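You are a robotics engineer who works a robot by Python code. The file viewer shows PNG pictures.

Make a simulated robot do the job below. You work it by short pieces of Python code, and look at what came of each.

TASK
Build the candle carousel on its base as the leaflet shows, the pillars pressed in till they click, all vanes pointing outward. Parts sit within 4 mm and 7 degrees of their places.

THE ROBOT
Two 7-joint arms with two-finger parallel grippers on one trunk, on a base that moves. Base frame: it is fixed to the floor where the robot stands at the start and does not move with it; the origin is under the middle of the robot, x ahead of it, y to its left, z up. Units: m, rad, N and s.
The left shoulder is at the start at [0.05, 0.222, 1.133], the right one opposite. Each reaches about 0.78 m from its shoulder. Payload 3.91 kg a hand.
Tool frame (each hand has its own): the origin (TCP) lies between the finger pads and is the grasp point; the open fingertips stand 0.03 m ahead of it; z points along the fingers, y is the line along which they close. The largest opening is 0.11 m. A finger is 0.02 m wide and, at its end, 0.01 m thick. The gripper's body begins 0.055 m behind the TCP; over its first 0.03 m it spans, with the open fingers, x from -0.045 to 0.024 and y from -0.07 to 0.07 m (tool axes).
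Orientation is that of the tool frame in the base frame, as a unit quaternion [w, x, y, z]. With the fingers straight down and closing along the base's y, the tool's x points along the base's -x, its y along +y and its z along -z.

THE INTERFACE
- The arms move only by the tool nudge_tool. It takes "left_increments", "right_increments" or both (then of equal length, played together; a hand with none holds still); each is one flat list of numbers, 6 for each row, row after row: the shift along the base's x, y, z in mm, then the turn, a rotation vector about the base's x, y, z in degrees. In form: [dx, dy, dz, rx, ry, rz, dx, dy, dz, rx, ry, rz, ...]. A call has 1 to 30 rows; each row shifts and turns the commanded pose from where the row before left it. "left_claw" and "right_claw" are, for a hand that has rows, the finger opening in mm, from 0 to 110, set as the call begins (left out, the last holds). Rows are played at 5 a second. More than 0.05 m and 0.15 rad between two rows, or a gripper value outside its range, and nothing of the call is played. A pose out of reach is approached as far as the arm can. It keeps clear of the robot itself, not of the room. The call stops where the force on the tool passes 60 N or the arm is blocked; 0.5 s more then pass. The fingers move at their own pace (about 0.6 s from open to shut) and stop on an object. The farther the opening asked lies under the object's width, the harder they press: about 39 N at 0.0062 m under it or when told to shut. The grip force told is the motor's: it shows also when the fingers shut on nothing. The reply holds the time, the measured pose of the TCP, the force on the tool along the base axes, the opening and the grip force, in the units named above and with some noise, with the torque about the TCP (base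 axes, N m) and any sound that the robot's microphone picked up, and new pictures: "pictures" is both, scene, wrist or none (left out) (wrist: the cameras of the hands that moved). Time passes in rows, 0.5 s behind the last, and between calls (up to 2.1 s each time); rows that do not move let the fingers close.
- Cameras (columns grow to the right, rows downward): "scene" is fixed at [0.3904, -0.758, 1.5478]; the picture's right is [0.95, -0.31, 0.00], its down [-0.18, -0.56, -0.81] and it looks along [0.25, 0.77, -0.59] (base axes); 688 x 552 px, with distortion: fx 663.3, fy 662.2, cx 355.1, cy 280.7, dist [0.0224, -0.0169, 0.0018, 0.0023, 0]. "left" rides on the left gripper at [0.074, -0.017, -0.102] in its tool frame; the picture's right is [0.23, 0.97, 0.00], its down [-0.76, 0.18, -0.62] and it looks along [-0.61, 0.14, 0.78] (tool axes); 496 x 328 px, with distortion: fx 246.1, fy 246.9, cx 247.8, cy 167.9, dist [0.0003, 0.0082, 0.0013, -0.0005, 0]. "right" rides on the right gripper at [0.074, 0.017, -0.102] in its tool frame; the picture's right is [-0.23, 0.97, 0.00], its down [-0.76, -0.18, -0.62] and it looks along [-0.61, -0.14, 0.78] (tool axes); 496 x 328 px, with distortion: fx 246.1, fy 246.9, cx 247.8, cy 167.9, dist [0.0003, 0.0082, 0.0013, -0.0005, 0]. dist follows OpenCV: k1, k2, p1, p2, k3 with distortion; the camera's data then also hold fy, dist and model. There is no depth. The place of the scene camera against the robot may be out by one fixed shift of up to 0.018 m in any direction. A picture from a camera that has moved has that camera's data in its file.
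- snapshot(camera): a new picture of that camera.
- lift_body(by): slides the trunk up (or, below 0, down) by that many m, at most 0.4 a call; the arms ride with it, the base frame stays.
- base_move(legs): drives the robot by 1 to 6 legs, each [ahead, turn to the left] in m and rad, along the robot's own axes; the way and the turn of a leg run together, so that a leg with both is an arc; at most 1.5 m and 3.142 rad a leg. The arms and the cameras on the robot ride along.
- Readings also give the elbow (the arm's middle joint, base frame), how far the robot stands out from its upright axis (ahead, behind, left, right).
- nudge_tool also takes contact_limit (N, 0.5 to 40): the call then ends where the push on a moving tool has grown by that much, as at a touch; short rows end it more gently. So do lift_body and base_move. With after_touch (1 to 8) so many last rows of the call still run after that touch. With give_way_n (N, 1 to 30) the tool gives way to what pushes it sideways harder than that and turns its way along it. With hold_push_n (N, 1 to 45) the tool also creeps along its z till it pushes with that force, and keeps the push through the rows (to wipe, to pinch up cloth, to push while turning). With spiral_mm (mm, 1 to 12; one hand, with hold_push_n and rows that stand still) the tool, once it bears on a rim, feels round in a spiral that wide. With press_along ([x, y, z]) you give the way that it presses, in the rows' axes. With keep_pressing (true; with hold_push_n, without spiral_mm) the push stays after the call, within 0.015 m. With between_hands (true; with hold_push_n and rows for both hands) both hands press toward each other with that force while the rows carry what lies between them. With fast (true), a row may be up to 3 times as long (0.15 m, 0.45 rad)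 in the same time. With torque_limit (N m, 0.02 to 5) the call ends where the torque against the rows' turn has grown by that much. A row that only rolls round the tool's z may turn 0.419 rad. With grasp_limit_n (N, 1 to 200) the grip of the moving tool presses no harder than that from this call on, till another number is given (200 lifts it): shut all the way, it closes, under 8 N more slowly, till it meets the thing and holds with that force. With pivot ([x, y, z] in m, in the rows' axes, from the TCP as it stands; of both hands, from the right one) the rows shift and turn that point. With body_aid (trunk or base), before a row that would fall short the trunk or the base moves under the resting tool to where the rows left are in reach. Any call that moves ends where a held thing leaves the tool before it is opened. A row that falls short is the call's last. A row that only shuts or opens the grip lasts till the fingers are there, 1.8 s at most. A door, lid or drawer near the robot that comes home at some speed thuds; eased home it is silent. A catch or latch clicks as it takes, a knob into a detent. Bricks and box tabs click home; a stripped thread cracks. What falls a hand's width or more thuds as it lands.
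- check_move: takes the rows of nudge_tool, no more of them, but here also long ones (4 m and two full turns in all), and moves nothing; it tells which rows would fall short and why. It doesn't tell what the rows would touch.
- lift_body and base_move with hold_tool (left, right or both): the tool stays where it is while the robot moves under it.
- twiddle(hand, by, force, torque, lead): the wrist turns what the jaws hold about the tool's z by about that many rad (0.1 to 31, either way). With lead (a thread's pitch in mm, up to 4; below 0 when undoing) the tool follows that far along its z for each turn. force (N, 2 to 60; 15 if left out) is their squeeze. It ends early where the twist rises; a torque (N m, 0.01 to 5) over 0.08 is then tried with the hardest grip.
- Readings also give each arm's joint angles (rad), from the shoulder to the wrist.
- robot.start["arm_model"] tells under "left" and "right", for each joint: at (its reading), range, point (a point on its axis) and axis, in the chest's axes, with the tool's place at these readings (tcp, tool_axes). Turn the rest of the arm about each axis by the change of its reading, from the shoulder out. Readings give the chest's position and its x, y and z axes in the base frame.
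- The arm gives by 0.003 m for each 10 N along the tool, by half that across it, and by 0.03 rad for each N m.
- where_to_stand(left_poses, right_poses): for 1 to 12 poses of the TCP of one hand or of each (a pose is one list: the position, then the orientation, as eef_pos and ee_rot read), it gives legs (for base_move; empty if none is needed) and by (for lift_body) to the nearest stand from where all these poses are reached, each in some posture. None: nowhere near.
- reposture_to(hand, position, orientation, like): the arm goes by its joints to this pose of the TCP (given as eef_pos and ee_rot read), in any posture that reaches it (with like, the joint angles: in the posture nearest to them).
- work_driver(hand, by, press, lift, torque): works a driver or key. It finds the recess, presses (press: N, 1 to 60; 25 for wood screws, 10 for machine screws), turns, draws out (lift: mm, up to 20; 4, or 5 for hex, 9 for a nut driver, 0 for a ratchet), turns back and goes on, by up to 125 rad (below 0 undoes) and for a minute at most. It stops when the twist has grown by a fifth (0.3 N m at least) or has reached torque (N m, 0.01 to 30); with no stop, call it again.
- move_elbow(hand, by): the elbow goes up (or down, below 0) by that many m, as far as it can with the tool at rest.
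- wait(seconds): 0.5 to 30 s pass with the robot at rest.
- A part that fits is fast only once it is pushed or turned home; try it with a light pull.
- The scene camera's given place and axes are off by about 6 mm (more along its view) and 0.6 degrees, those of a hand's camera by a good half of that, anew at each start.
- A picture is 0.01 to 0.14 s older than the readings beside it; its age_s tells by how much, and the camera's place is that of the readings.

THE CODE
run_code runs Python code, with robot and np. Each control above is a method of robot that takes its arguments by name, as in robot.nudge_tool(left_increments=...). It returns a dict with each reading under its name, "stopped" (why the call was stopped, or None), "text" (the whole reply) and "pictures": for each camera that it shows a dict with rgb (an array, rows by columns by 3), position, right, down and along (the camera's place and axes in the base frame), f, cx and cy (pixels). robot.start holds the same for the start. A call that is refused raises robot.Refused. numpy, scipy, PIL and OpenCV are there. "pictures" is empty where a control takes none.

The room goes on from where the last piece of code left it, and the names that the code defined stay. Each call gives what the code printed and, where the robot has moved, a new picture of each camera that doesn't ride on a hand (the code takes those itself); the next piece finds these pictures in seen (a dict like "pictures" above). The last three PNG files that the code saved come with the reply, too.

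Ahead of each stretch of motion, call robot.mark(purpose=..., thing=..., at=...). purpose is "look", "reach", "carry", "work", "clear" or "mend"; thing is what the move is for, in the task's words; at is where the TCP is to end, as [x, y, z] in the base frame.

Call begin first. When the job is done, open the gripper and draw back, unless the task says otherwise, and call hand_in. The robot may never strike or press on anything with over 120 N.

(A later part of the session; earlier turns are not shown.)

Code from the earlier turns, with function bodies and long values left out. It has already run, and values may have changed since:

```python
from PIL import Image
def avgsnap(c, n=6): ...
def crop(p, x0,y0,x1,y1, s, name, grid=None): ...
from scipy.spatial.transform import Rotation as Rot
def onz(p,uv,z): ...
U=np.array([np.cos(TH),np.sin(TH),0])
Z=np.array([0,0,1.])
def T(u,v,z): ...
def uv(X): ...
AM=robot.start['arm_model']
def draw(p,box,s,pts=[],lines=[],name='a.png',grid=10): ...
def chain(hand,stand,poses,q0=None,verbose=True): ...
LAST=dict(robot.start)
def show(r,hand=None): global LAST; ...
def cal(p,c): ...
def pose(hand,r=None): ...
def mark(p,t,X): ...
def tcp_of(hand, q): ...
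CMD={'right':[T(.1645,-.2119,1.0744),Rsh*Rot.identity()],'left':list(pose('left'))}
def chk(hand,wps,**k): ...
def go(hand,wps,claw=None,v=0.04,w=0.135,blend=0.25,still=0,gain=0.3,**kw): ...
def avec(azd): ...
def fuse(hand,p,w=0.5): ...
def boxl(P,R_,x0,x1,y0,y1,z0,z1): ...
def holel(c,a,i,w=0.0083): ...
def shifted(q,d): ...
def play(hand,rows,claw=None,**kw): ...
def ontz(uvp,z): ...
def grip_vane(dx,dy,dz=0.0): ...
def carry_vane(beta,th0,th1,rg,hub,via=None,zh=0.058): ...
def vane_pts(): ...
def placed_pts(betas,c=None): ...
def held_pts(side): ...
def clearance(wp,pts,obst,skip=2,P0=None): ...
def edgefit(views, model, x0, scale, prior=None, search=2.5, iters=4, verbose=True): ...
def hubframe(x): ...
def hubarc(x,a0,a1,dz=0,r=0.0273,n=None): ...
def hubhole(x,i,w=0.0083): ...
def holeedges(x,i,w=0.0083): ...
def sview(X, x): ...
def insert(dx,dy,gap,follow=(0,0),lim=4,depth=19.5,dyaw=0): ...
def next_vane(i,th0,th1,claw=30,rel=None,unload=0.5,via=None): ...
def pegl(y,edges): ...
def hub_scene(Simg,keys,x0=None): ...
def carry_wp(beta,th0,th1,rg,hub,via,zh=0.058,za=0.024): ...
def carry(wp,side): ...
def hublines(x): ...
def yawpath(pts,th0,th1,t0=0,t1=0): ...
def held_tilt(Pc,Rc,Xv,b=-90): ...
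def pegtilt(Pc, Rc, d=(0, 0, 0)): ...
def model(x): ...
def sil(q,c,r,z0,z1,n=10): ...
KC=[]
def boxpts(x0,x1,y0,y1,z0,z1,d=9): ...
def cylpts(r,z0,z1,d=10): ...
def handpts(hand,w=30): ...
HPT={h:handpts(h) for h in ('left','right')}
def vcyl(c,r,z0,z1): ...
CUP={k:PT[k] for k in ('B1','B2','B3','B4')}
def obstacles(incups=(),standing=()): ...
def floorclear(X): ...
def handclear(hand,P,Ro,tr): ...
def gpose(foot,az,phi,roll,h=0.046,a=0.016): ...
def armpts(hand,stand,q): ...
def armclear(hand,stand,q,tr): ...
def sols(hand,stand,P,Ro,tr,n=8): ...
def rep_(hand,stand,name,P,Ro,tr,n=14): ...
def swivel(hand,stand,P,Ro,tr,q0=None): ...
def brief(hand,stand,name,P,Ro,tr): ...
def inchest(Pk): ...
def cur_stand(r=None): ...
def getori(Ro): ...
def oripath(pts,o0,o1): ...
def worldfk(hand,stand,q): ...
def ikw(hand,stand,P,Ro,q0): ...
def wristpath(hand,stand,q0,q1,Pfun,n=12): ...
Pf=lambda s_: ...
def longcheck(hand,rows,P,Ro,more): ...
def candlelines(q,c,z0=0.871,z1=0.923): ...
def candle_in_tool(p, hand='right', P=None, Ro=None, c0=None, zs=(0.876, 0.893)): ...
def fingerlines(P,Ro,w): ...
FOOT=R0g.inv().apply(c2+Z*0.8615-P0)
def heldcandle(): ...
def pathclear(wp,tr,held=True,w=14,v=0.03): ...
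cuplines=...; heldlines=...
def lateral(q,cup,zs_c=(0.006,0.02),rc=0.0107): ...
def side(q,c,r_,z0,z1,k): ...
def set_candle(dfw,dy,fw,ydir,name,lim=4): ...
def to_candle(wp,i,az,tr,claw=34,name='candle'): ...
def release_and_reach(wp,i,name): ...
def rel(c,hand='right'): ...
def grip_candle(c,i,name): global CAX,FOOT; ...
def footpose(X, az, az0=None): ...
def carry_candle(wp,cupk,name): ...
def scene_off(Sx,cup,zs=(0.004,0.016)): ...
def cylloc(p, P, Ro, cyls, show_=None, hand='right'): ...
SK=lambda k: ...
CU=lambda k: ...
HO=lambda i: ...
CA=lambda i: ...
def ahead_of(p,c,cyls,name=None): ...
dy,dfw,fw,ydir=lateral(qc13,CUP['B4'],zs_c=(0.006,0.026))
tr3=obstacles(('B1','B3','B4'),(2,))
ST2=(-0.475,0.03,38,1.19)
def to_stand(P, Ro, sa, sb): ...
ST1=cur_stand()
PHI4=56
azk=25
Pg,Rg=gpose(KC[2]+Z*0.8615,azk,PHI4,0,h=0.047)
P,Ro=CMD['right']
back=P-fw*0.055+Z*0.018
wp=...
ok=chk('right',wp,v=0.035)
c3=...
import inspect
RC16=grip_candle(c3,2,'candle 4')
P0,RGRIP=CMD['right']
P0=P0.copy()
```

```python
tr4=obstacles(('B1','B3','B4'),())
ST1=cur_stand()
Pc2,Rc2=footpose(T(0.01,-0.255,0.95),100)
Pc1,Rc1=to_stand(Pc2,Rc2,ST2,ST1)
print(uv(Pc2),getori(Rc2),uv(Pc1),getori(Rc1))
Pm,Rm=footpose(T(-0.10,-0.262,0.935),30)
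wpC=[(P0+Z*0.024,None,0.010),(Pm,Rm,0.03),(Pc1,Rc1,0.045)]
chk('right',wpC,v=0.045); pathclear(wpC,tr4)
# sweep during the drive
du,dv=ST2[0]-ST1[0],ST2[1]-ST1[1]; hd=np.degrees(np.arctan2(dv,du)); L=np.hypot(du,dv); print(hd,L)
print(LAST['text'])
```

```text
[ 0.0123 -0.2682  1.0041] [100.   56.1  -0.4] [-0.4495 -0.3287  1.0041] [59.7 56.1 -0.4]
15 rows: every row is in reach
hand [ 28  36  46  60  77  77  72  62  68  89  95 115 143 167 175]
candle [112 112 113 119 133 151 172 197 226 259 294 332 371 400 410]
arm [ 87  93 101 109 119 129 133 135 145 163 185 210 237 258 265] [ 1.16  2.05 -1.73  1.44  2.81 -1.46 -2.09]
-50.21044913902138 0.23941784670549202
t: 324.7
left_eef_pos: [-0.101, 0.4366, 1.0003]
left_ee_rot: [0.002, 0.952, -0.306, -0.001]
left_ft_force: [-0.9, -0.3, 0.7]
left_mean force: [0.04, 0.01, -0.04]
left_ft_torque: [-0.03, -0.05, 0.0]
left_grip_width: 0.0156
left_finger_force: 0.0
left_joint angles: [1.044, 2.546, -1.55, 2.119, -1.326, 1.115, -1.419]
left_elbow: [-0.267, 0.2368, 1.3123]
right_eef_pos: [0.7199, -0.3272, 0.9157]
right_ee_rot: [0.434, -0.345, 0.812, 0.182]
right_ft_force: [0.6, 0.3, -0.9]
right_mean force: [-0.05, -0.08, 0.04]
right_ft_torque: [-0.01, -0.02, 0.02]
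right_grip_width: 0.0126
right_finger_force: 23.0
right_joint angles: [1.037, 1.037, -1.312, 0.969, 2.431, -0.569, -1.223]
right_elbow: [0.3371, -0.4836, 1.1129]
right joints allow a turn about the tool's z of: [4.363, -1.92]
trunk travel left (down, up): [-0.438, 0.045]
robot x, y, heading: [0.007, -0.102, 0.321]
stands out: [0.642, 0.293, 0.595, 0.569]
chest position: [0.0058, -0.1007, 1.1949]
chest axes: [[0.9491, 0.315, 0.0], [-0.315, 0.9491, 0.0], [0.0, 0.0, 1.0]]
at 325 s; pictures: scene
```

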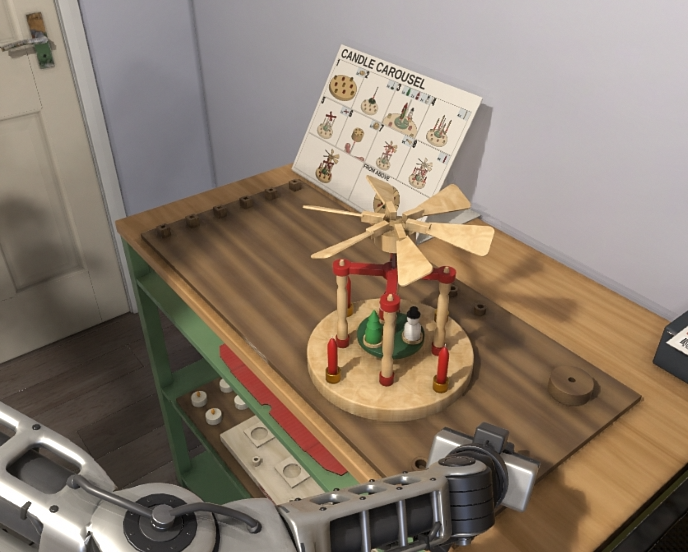

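```python
print(AM['right'].keys()); print(np.round(AM['right']['range'],2) if 'range' in AM['right'] else '')
q0=np.array(LAST['right_joint angles'])
for (u_,v_,az) in [(0.01,-0.255,100),(0.02,-0.255,92),(0.03,-0.25,85),(0.04,-0.25,90)]:
    Pc2,Rc2=footpose(T(u_,v_,0.95),az); Pc1,Rc1=to_stand(Pc2,Rc2,ST2,ST1)
    print(u_,v_,az,uv(Pc1))
    q=chain('right',ST1,[('lift',P0+Z*0.024,RGRIP),('mid',Pm,Rm),('carry',Pc1,Rc1)],q0)
    q=chain('right',ST2[:3]+(1.195,),[('via',*footpose(T(0.13,-0.17,0.935),112)),('hover',*footpose(CUP['B2']*[1,1,0]+Z*0.908,122))],q)
    print('  arm clear',np.round(armclear('right',ST2[:3]+(1.195,),q,tr4),3))
```

```text
dict_keys(['at', 'range', 'point', 'axis', 'slides', 'tcp', 'tool_axes'])
[[-1.15  2.97]
 [-0.4   2.57]
 [-2.57  2.57]
 [ 0.03  2.51]
 [-2.86  2.86]
 [-2.01  2.01]
 [-3.    3.  ]]
0.01 -0.255 100 [-0.4495 -0.3287  1.0041]
  lift       err 0.0/0.0 [ 1.1   1.09 -1.36  1.05  2.38 -0.56 -1.13] [-0.46 -0.27  1.13]
  mid        err 0.2/0.2 [ 1.1   1.36 -1.32  1.31  2.43 -0.67 -1.16] [-0.52 -0.3   1.16]
  carry      err 0.0/0.0 [ 1.16  2.05 -1.73  1.44  2.81 -1.46 -2.09] [-0.71 -0.28  1.24]
  via        err 0.0/0.0 [ 1.2   1.48 -1.57  0.88  2.69 -1.67 -2.03] [-0.08 -0.32  1.18]
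  hover      err 0.0/0.0 [ 1.24  1.25 -1.56  1.12  2.61 -1.42 -1.87] [-0.05 -0.27  1.16]
  arm clear [0.043 0.332]
0.02 -0.255 92 [-0.4435 -0.3341  1.0041]
  lift       err 0.0/0.0 [ 1.1   1.09 -1.36  1.05  2.38 -0.56 -1.13] [-0.46 -0.27  1.13]
  mid        err 0.2/0.2 [ 1.1   1.36 -1.32  1.31  2.43 -0.67 -1.16] [-0.52 -0.3   1.16]
  carry      err 0.0/0.1 [ 1.21  2.09 -1.76  1.49  2.83 -1.35 -2.01] [-0.72 -0.27  1.24]
  via        err 0.0/0.0 [ 1.24  1.48 -1.62  0.88  2.69 -1.67 -2.03] [-0.08 -0.32  1.18]
  hover      err 0.0/0.0 [ 1.27  1.25 -1.61  1.12  2.63 -1.41 -1.88] [-0.04 -0.27  1.16]
  arm clear [0.043 0.333]
0.03 -0.25 85 [-0.4338 -0.3357  1.0041]
  lift       err 0.0/0.0 [ 1.1   1.09 -1.36  1.05  2.38 -0.56 -1.13] [-0.46 -0.27  1.13]
  mid        err 0.2/0.2 [ 1.1   1.36 -1.32  1.31  2.43 -0.67 -1.16] [-0.52 -0.3   1.16]
  carry      err 0.0/0.0 [ 1.26  2.13 -1.77  1.55  2.83 -1.24 -1.92] [-0.73 -0.27  1.24]
  via        err 0.0/0.0 [ 1.28  1.48 -1.67  0.88  2.7  -1.67 -2.03] [-0.08 -0.32  1.18]
  hover      err 0.0/0.0 [ 1.3   1.25 -1.66  1.12  2.64 -1.41 -1.88] [-0.04 -0.27  1.16]
  arm clear [0.043 0.333]
0.04 -0.25 90 [-0.4253 -0.3429  1.0041]
  lift       err 0.0/0.0 [ 1.1   1.09 -1.36  1.05  2.38 -0.56 -1.13] [-0.46 -0.27  1.13]
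  mid        err 0.2/0.2 [ 1.1   1.36 -1.32  1.31  2.43 -0.67 -1.16] [-0.52 -0.3   1.16]
  carry      err 0.0/0.1 [ 1.23  2.05 -1.75  1.45  2.83 -1.33 -1.96] [-0.71 -0.28  1.23]
  via        err 0.0/0.0 [ 1.26  1.48 -1.64  0.88  2.7  -1.67 -2.03] [-0.08 -0.32  1.18]
  hover      err 0.0/0.0 [ 1.29  1.25 -1.63  1.12  2.63 -1.41 -1.88] [-0.04 -0.27  1.16]
  arm clear [0.043 0.333]
at 325 s; pictures: none, as the robot has not moved
```

```python
Pc2,Rc2=footpose(T(0.01,-0.255,0.95),99); Pc1,Rc1=to_stand(Pc2,Rc2,ST2,ST1)
wpC=[(P0+Z*0.024,None,0.010),(Pm,Rm,0.03),(Pc1,Rc1,0.04)]
assert chk('right',wpC,v=0.04)
mark('carry','candle 4',Pc1)
r=go('right',wpC,v=0.04); print('elbow',uv(r['right_elbow']))
p=avgsnap('right',4); crop(p,0,0,496,328,2,'a.png',50)
```

```text
16 rows: every row is in reach
t 328.3 stopped: None
  right uvz [-0.4501 -0.3296  1.0038] F [0.1, -0.2, 0.2] T [0.0, 0.03, 0.01] w 0.0126 gf 23.0 q [1.492, 2.073, -1.848, 1.429, 2.623, -1.515, -1.943]
  >> ["right joints allow a turn about the tool's z of: [5.061, -1.222]"]
  off mm [-0.4 -1.  -0.3] deg [0.13 0.23 0.31]
elbow [-0.727  -0.2716  1.2044]
at 328 s; pictures: scene, a.png
```

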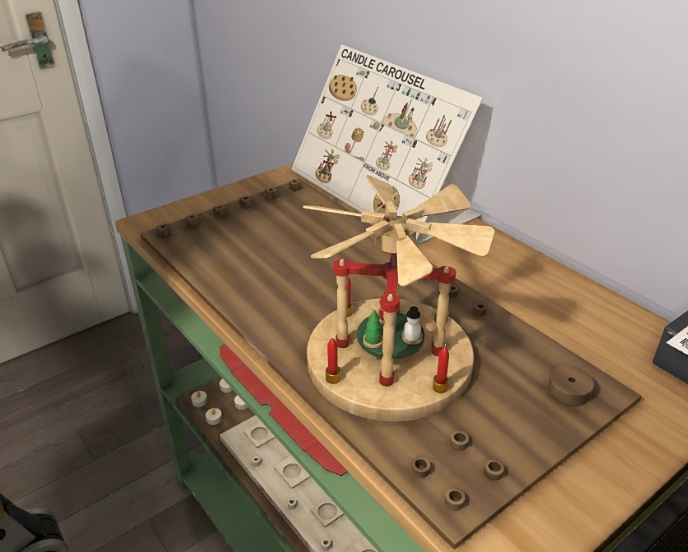

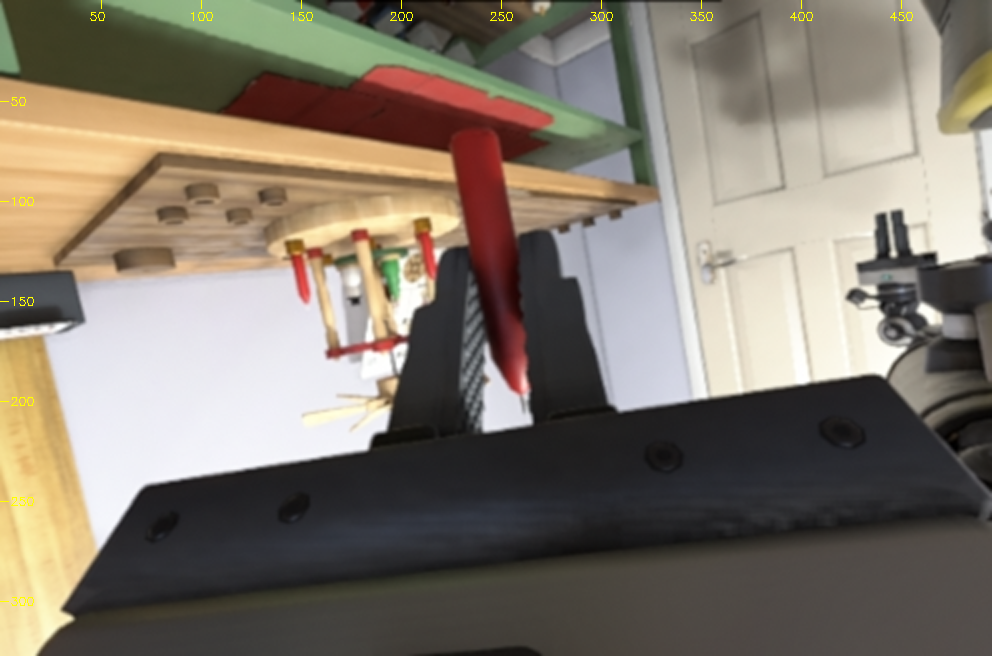

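```python
st=cur_stand(); du,dv=ST2[0]-st[0],ST2[1]-st[1]; hd=np.degrees(np.arctan2(dv,du)); L=np.hypot(du,dv)
print(st,hd,L)
PL,RL=pose('left'); PR,RR=pose('right')
for s in [(st[0],st[1],hd),(ST2[0],ST2[1],hd),(ST2[0],ST2[1],0),ST2]:
    a,Ra=to_stand(PL,RL,st,s); b,Rb=to_stand(PR,RR,st,s); print(np.round(s[:3],2),'left',uv(a),round(tr4.query(a+Ra.apply(handpts('left',16)))[0].min(),3),'right',uv(b))
mark('carry','candle 4',to_stand(PR,RR,st,ST2)[0])
r=robot.base_move(legs=[[0,float(np.radians(hd-st[2]))],[float(L),0]]); show(r); print(cur_stand())
p=avgsnap('right',4); Image.fromarray(p['rgb'].astype(np.uint8)[::-1,::-1]).resize((992,656)).save('a.png')
```

```text
(np.float64(-0.6282201377305057), np.float64(0.21396873298182859), np.float64(-2.3080547763005743), 1.1991) -50.21044913902138 0.23941784670549202
[ -0.63   0.21 -50.21] left [-0.1661  0.5108  1.0002] 0.31 right [-0.9121 -0.2825  1.0038]
[ -0.48   0.03 -50.21] left [-0.0129  0.3269  1.0002] 0.098 right [-0.7589 -0.4665  1.0038]
[-0.48  0.03  0.  ] left [-0.4074  0.5751  1.0002] 0.483 right [-0.2752 -0.5059  1.0038]
[-0.48  0.03 38.  ] left [-0.7573  0.5012  1.0002] 0.691 right [ 0.0124 -0.2693  1.0038]
t 332.5 stopped: None
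  left uvz [-0.0171  0.3154  1.0012] F [0.6, 0.0, -0.8] T [-0.01, 0.0, -0.04] w 0.0156 gf 0.1 q [1.044, 2.538, -1.566, 2.119, -1.337, 1.101, -1.415]
  right uvz [-0.7834 -0.4574  1.0057] F [0.6, 0.3, 0.2] T [-0.03, 0.0, 0.03] w 0.0126 gf 22.8 q [1.492, 2.072, -1.847, 1.428, 2.623, -1.513, -1.941]
(np.float64(-0.49067447883394977), np.float64(0.03168211328989319), np.float64(-51.52512937803829), 1.2)
at 333 s; pictures: scene, a.png
```

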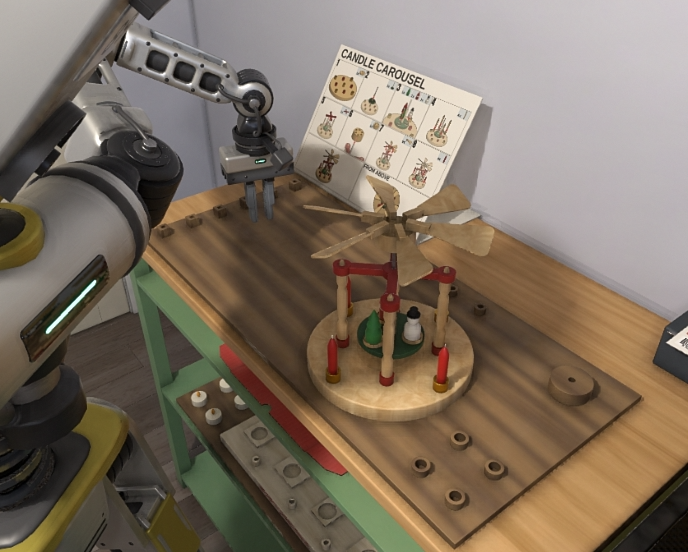

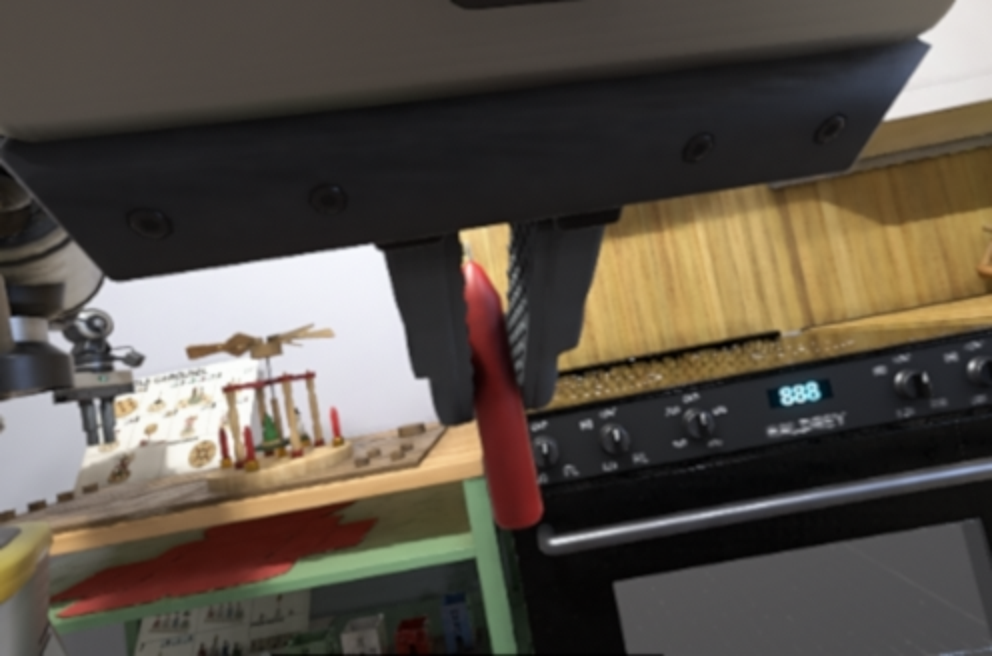

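```python
q=cal(p,'right')
def rayof(q,px):
    X0=onz(q,px,0.0); d=X0-q['position']; d/=np.linalg.norm(d); 
    if d@q['along']<0: d=-d
    return d
for nm,px in [('near edge',(800,372)),('near edge',(600,398)),('far edge',(700,350)),('knob',(700,422)),('table edge',(470,450))]:
    pp=(495.5-px[0]/2,327.5-px[1]/2); d=rayof(q,pp); o=q['position']
    print(nm,[np.round(uv(o+d*((u_-uv(o)[0])/(d@U))),3) for u_ in (-0.28,-0.2,-0.175,0.4)])
qq=np.array(LAST['right_joint angles'])
for s in [(-0.491,0.032,38,1.2),(-0.475,0.03,38,1.2)]:
    q_=chain('right',s,[('via',*footpose(T(0.13,-0.17,0.935),112)),('hover',*footpose(CUP['B2']*[1,1,0]+Z*0.908,122)),('down',*footpose(CUP['B2']*[1,1,0]+Z*0.883,122))],qq); print(armclear('right',s,q_,tr4))
```

```text
near edge [array([-0.28 , -0.81 ,  0.906]), array([-0.2  , -0.854,  0.894]), array([-0.175, -0.868,  0.89 ]), array([ 0.4  , -1.185,  0.807])]
near edge [array([-0.28 , -0.56 ,  0.919]), array([-0.2  , -0.572,  0.91 ]), array([-0.175, -0.576,  0.907]), array([ 0.4  , -0.665,  0.836])]
far edge [array([-0.28 , -0.695,  0.955]), array([-0.2  , -0.725,  0.95 ]), array([-0.175, -0.734,  0.948]), array([ 0.4  , -0.946,  0.91 ])]
knob [array([-0.28 , -0.676,  0.868]), array([-0.2  , -0.703,  0.851]), array([-0.175, -0.712,  0.846]), array([ 0.4  , -0.906,  0.728])]
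table edge [array([-0.28 , -0.385,  0.885]), array([-0.2  , -0.376,  0.871]), array([-0.175, -0.373,  0.867]), array([ 0.4  , -0.304,  0.765])]
  via        err 0.1/0.1 [ 1.46  1.37 -1.97  0.71  2.81 -1.72 -2.11] [-0.08 -0.29  1.18]
  hover      err 0.0/0.0 [ 1.48  1.17 -1.96  0.99  2.79 -1.44 -1.99] [-0.05 -0.24  1.18]
  down       err 0.0/0.0 [ 1.41  1.13 -1.96  0.94  2.83 -1.43 -2.05] [-0.04 -0.23  1.17]
(np.float64(0.030841257145239928), np.float64(0.32984003372579623))
  via        err 0.0/0.0 [ 1.5   1.46 -1.96  0.87  2.76 -1.66 -2.07] [-0.08 -0.32  1.19]
  hover      err 0.0/0.0 [ 1.48  1.23 -1.95  1.11  2.76 -1.38 -1.96] [-0.04 -0.26  1.18]
  down       err 0.0/0.0 [ 1.42  1.19 -1.95  1.06  2.8  -1.36 -2.02] [-0.03 -0.25  1.17]
(np.float64(0.039434569676154566), np.float64(0.331981348620542))
at 333 s; pictures: none, as the robot has not moved
```

```python
st=cur_stand(); PR,RR=pose('right')
mark('carry','candle 4',to_stand(PR,RR,st,ST2)[0])
r=robot.base_move(legs=[[0.016,float(np.radians(38-st[2]))]]); show(r); print(cur_stand())
for h in ('left','right'): CMD[h]=list(pose(h))
print(getori(CMD['right'][1]), uv(r['right_elbow']))
p=avgsnap('right',8); q=cal(p,'right')
ln=heldlines(q,*CMD['right'])+sum([cuplines(CUP[k]) for k in CUP],[])
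draw(q,(0,0,496,240),3,lines=ln,name='a.png',grid=50)
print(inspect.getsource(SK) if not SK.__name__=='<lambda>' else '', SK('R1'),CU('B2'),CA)
```

```text
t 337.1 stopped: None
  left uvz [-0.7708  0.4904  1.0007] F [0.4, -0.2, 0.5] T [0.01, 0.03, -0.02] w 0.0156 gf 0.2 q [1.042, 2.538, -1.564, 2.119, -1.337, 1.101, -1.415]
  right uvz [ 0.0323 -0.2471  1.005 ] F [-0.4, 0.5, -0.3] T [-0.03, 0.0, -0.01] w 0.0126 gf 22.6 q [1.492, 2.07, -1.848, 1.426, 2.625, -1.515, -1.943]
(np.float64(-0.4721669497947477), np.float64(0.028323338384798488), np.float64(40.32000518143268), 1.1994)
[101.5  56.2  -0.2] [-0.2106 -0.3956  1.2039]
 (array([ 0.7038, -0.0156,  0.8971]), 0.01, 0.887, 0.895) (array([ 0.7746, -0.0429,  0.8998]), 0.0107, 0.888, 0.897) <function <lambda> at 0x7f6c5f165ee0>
at 337 s; pictures: scene, a.png
```

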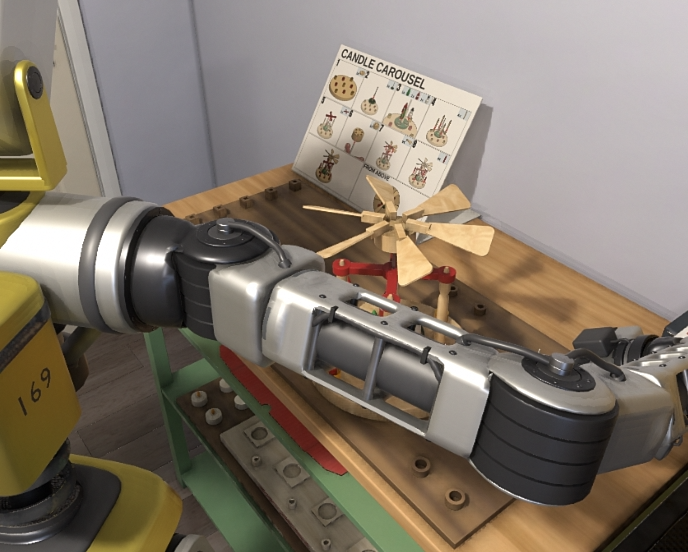

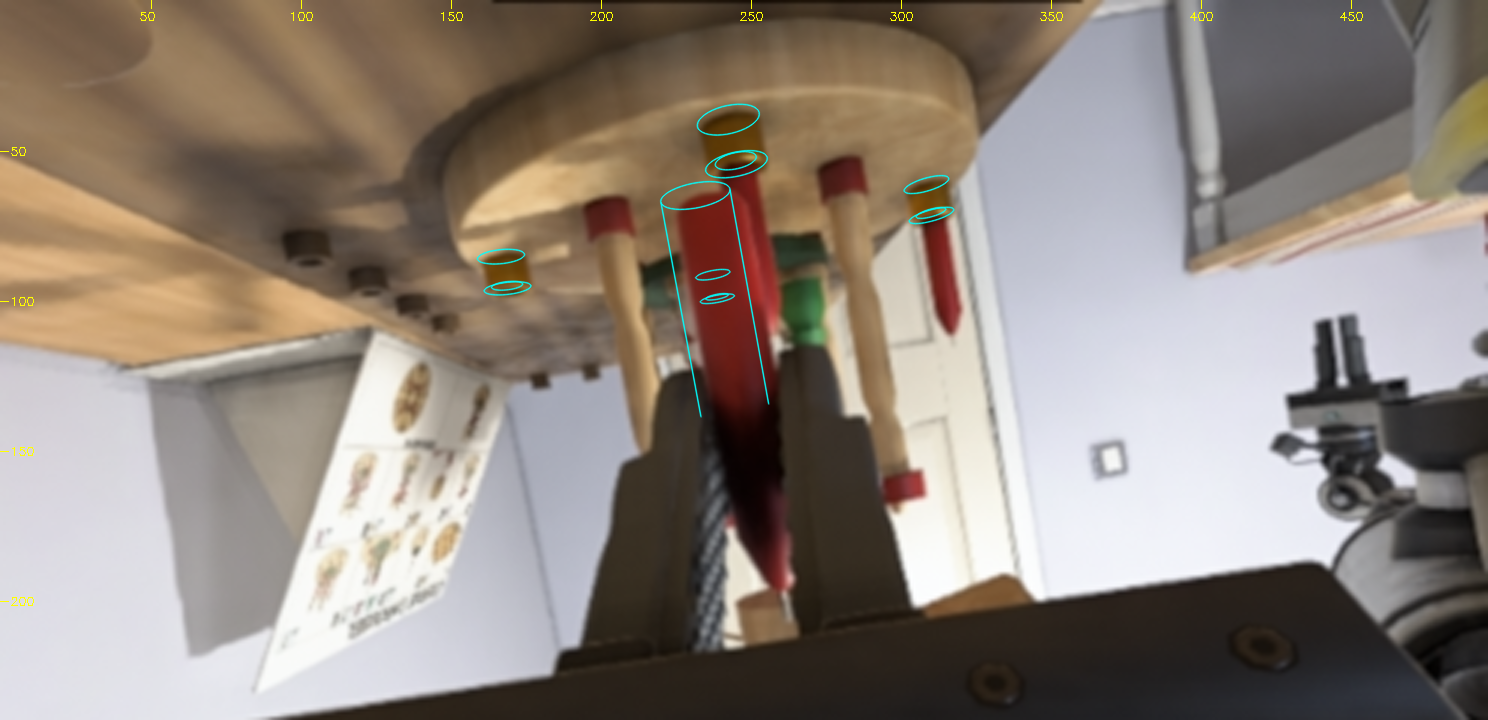

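```python
Pc,Rc=tcp_of('right',cal(p,'right')); Pr,Rr=pose('right')
print(uv(Pc)*1e3,getori(Rc),uv(Pr)*1e3,getori(Rr))
for i in range(3):
    s=robot.snapshot(camera='right'); pp=s['pictures']['right'] if 'pictures' in s else s
    a,b=tcp_of('right',cal(pp,'right')); print(uv(a)*1e3,getori(b), uv(s['right_eef_pos'])*1e3 if 'right_eef_pos' in s else None)
Pn,Rn=cylloc(p,Pc,Rc,[CU('B2'),SK('R3'),SK('R4'),CU('B3'),CU('B4')],'a.png'); print(getori(Rn))
im=Image.new('RGB',(1000,1000)); 
for k,pp in enumerate([RC16,p]): im.paste(Image.fromarray(pp['rgb'].astype(np.uint8)).crop((200,20,300,220)).resize((500,1000),Image.BICUBIC),(500*k,0))
im.save('b.png')
```

```text
[  30.0624 -246.5837 1005.5371] [101.7  56.1  -0.2] [  32.2572 -247.0553 1005.    ] [101.5  56.2  -0.2]
[  30.0624 -246.5837 1005.5371] [101.7  56.1  -0.2] None
[  30.0624 -246.5837 1005.5371] [101.7  56.1  -0.2] None
[  30.0624 -246.5837 1005.5371] [101.7  56.1  -0.2] None
rms px 0.18 n 78
camera shift [-0.81 -1.65 -0.24 -0.35 -0.4  -0.12 -0.65 -0.15] tcp [  29.8 -248.2 1005.5] was [  30.1 -246.6 1005.5]
[101.4  56.1  -0.2]
at 337 s; pictures: a.png, b.png
```

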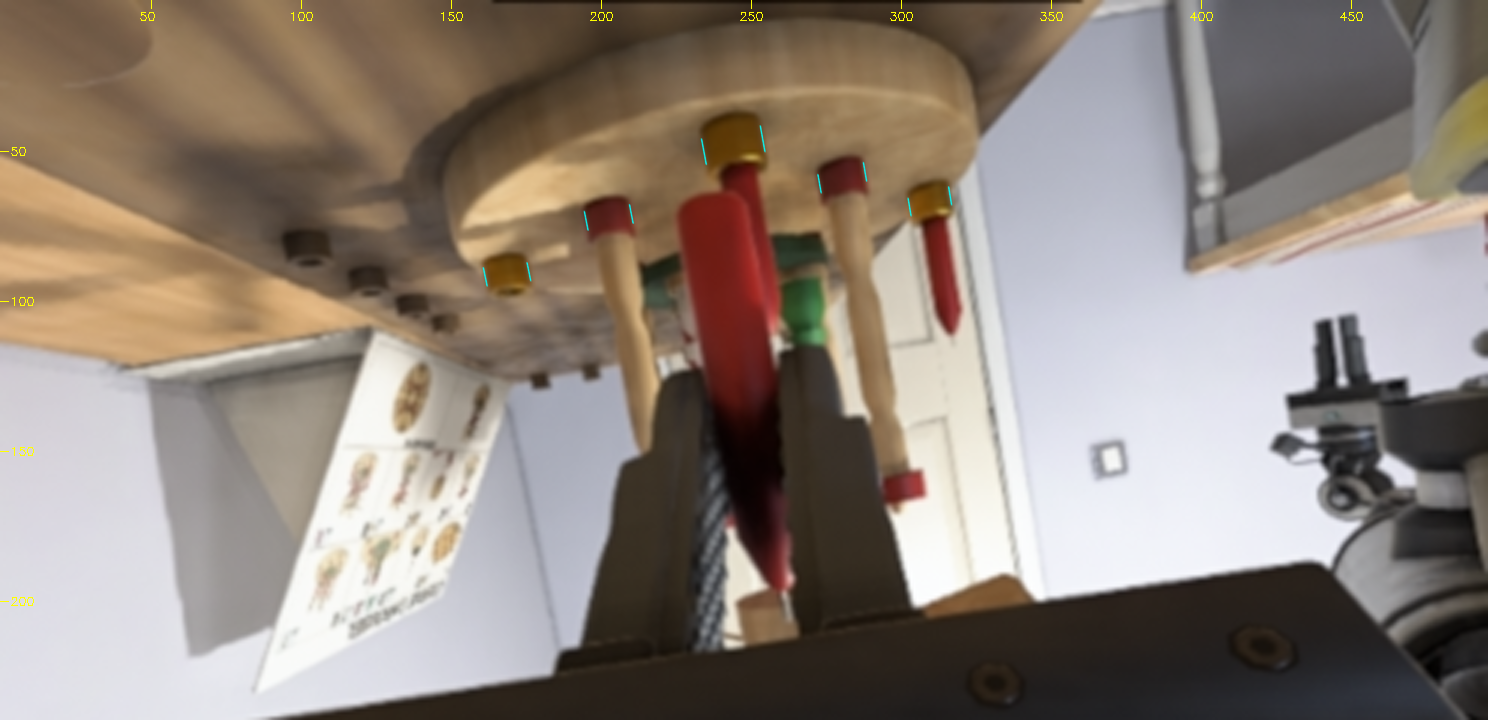

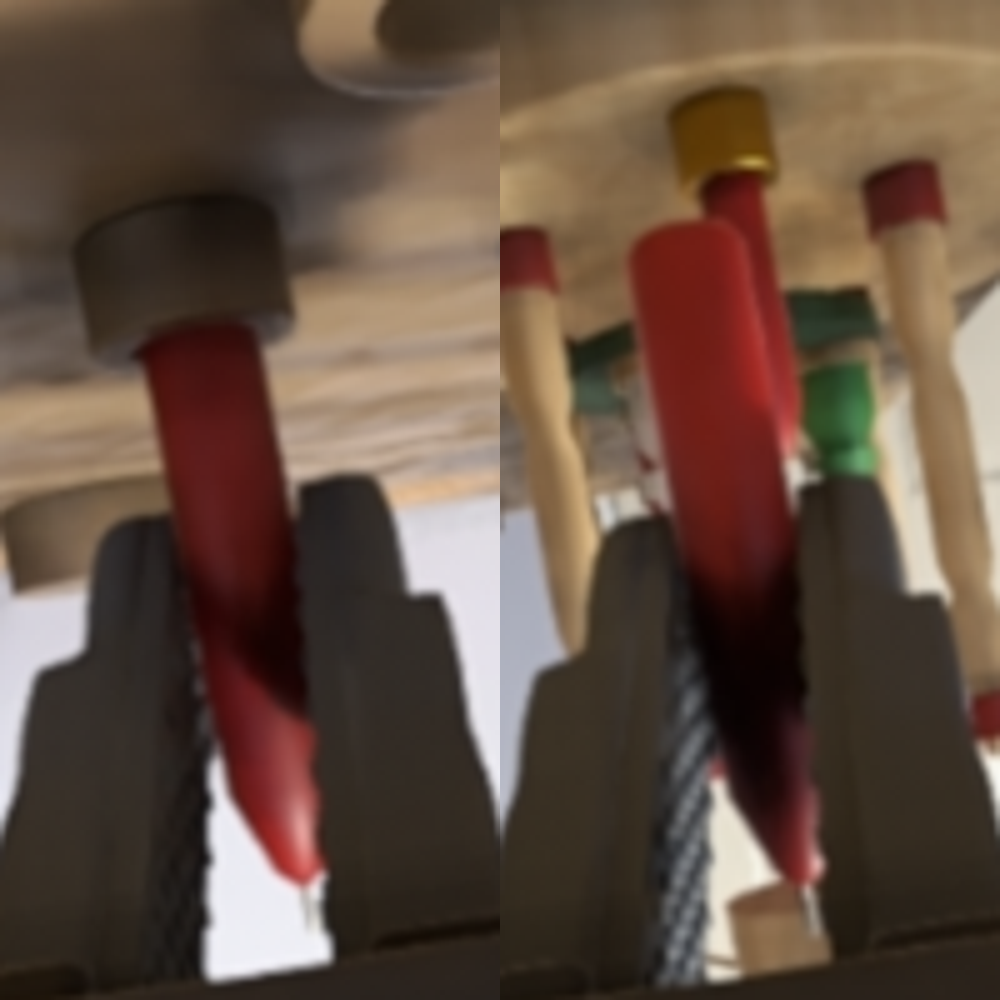

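```python
CMD['right']=[(Pc+Pn)/2*0.8+0.2*Pr,Rot.concatenate([Rc,Rn,Rr]).mean()]; print(uv(CMD['right'][0]))
for az in (118,122,126):
    wp=[(*footpose(T(0.115,-0.175,0.932),111),0.03),(*footpose(CUP['B2']*[1,1,0]+Z*0.912-avec(az-15)*0.04,az-1),0.02),(*footpose(CUP['B2']*[1,1,0]+Z*0.908,az),0.010)]
    print(az); chk('right',wp,v=0.03); pathclear(wp,tr4)
    pathclear(wp+[(*footpose(CUP['B2']*[1,1,0]+Z*0.884,az),0.01)],tr4)
```

```text
[ 0.0304 -0.2473  1.0054]
118
17 rows: every row is in reach
hand [63 66 71 76 84 83 72 57 44 35 33 37 37 33 25 20 18]
candle [107 103  83  67  61  65  59  48  39  33  30  28  18  12  11  10  11]
arm [142 139 136 135 126 121 119 115 110  97  84  73  65  59  52  47  46] [ 1.51  1.35 -1.96  1.23  2.76 -1.28 -1.91]
hand [63 66 71 77 86 82 69 54 41 34 34 38 37 30 22 21 22 18 15]
candle [107 103  82  66  61  66  57  46  38  32  29  24  16  12  10   6   4   3   2]
arm [142 139 136 134 125 121 118 114 107  93  80  70  63  57  50  46  45  44  43] [ 1.44  1.32 -1.98  1.19  2.81 -1.26 -1.98]
122
17 rows: every row is in reach
hand [63 66 71 76 85 83 72 58 46 37 35 38 40 38 30 25 23]
candle [107 103  83  67  61  65  59  48  40  34  30  28  19  13  11  10  11]
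arm [142 139 136 135 125 120 116 111 105  94  80  69  62  56  50  45  44] [ 1.5   1.31 -1.97  1.17  2.76 -1.36 -1.96]
hand [63 66 71 77 86 81 70 55 43 35 36 39 39 35 28 25 25 18 15]
candle [107 103  82  66  61  66  57  47  38  32  29  25  16  12  10   6   4   2   1]
arm [142 139 136 134 125 120 115 110 104  90  77  66  60  54  48  44  43  42  41] [ 1.44  1.27 -1.98  1.12  2.8  -1.34 -2.02]
126
17 rows: every row is in reach
hand [63 66 71 76 85 82 73 58 47 38 37 40 42 41 35 30 28]
candle [107 103  83  67  61  65  59  49  40  34  30  28  19  13  11  10  11]
arm [142 139 136 135 125 119 113 107 100  90  75  64  57  51  45  41  40] [ 1.5   1.26 -1.97  1.11  2.75 -1.43 -2.  ]
hand [63 66 71 76 84 84 75 61 49 40 37 39 42 42 39 32 30 25 18 15]
candle [108 103  84  68  61  64  61  51  42  35  31  28  22  15  12  10   5   4   2   1]
arm [142 139 136 135 126 120 114 108 102  93  80  67  59  53  48  43  40  39  38  38] [ 1.43  1.23 -1.98  1.06  2.79 -1.41 -2.06]
at 337 s; pictures: scene
```

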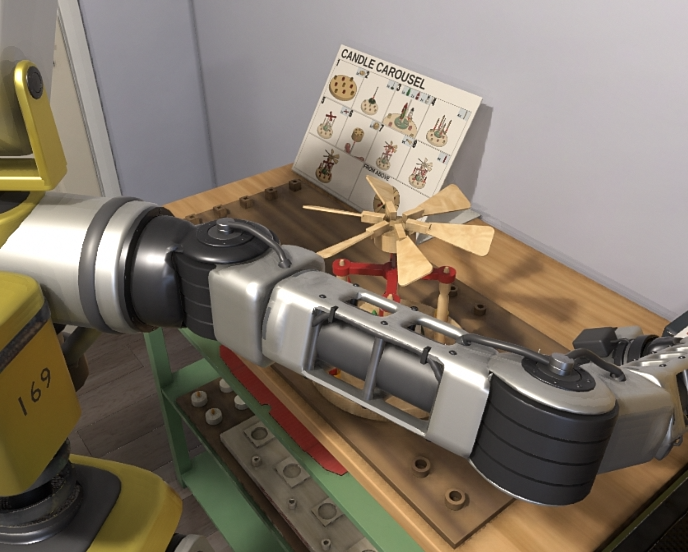

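```python
AZ4=124
wp1=[(*footpose(T(0.110,-0.185,0.934),111),0.03),(*footpose(T(0.131,-0.075,0.916),121),0.02)]
chk('right',wp1,v=0.03); pathclear(wp1,tr4)
mark('carry','candle 4',footpose(CUP['B2']*[1,1,0]+Z*0.885,AZ4)[0])
r=go('right',wp1,v=0.03); print('elbow',uv(r['right_elbow']), armclear('right',cur_stand(),np.array(r['right_joint angles']),tr4))
p=avgsnap('right',8); Pc,Rc=tcp_of('right',cal(p,'right')); q=fuse('right',p); print(uv(Pc))
draw(q,(100,0,400,200),5,lines=heldlines(q,*CMD['right'])+cuplines(CUP['B2']),name='a.png',grid=50); RM4=p
```

```text
12 rows: every row is in reach
hand [63 65 69 73 80 89 79 70 59 51 47 47]
candle [108 104  84  69  61  62  67  57  49  41  37  36]
arm [142 139 136 135 127 121 116 109 102  94  87  85] [ 1.49  1.35 -1.97  0.98  2.77 -1.55 -2.06]
t 339.8 stopped: None
  right uvz [ 0.1401 -0.0864  0.9729] F [-0.4, 0.8, 0.1] T [0.02, 0.0, -0.01] w 0.0126 gf 22.8 q [1.456, 1.372, -1.899, 0.979, 2.737, -1.569, -2.039]
  >> ["right joints allow a turn about the tool's z of: [5.061, -0.873]"]
  off mm [2.2 0.1 2.8] deg [ 0.15 -0.12 -0.02]
elbow [-0.0429 -0.2742  1.1773] (np.float64(0.08468233647417597), np.float64(0.3355512682533965))
fused [139.3 -86.2 971.8]
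[ 0.1389 -0.086   0.9709]
at 340 s; pictures: scene, a.png
```

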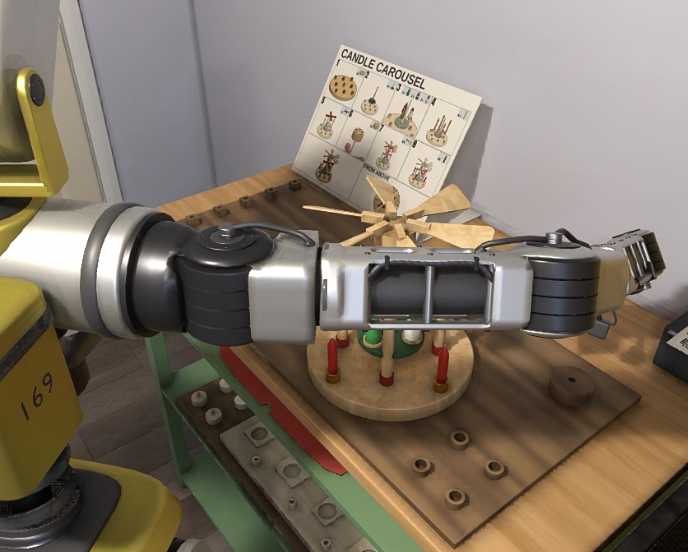

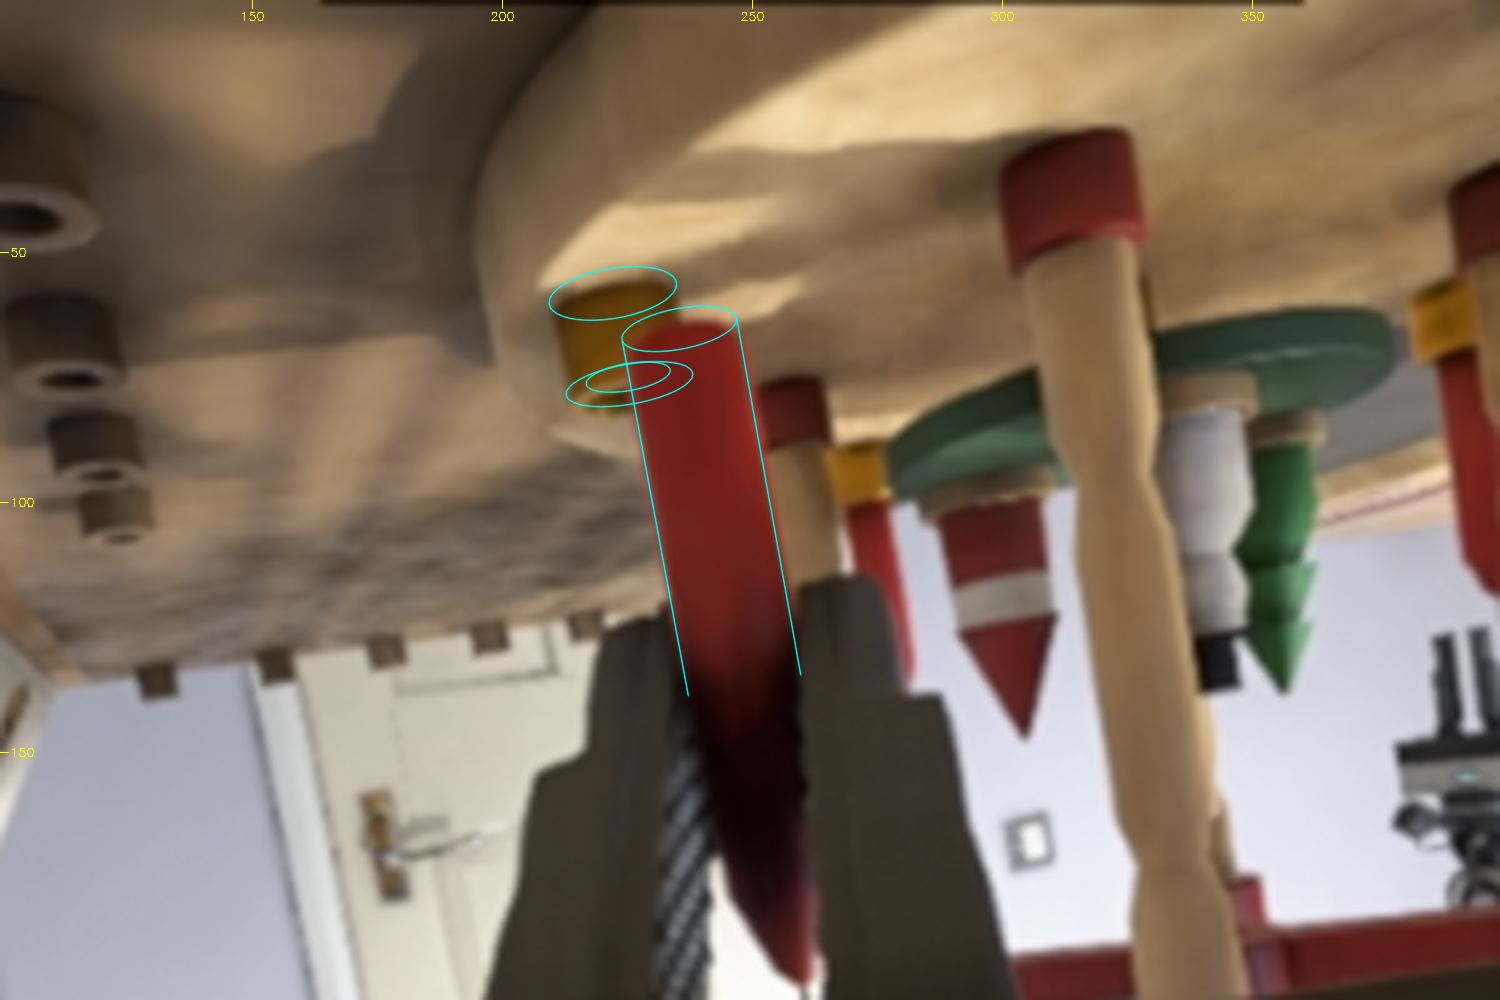

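```python
Pn,Rn=cylloc(p,Pc,Rc,[SK('R3'),SK('R1')])
CMD['right'][0]=0.6*Pc+0.4*CMD['right'][0]
wp=[(*footpose(CUP['B2']*[1,1,0]+Z*0.910-avec(108)*0.025,AZ4-1),0.02),(*footpose(CUP['B2']*[1,1,0]+Z*0.908,AZ4),0.010)]
assert chk('right',wp,v=0.03); pathclear(wp,tr4)
RH4,q,Sx=carry_candle(wp,'B2','candle 4'); print(armclear('right',cur_stand(),np.array(LAST['right_joint angles']),tr4))
dy,dfw,fw,ydir=lateral(q,CUP['B2'],zs_c=(0.006,0.026))
ahead_of(RH4,CUP['B2'],[CU('B2'),SK('R3'),SK('R1'),CU('B1')],'d.png'); print(FOOT, (CMD['right'][1].apply(FOOT))@fw*1e3)
```

```text
rms px 0.37 n 33
camera shift [ 0.47 -7.02 -1.    0.31 -2.21] tcp [141.4 -92.1 970.9] was [138.9 -86.  970.9]
8 rows: every row is in reach
hand [46 41 39 40 38 32 27 26]
candle [35 31 28 18 12 11 10 11]
arm [83 79 69 60 53 48 44 43] [ 1.46  1.3  -1.9   1.15  2.72 -1.41 -1.95]
t 341.7 stopped: None
  right uvz [ 0.1177 -0.0113  0.9612] F [0.1, 0.9, -1.2] T [0.0, 0.0, -0.02] w 0.0126 gf 23.0 q [1.435, 1.307, -1.854, 1.155, 2.704, -1.41, -1.939]
  >> ["right joints allow a turn about the tool's z of: [4.887, -1.047]"]
  off mm [-0.6  1.9 -0.9] deg [-0.32 -0.16  0.24]
elbow [-0.0369 -0.2605  1.1767]
fused [116.6 -11.5 961.5]
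(np.float64(0.043679852814403036), np.float64(0.33478815121292443))
cup [-0.03 10.69] candle [0.11 6.53] -> side -0.66  ahead(model) -2.15  foot z 907.4
rms px 0.36 n 57
camera shift [ 3.21 -2.88  0.06  0.22 -0.21  0.1  -0.35] tcp [118.2 -14.2 961.6] was [115.1 -11.3 961.6]
   ahead 14.21 (camera pose: 10.04)
[0.0374 0.0002 0.0413] 13.270518811005747
at 342 s; pictures: scene, b.png, c.png, d.png
```

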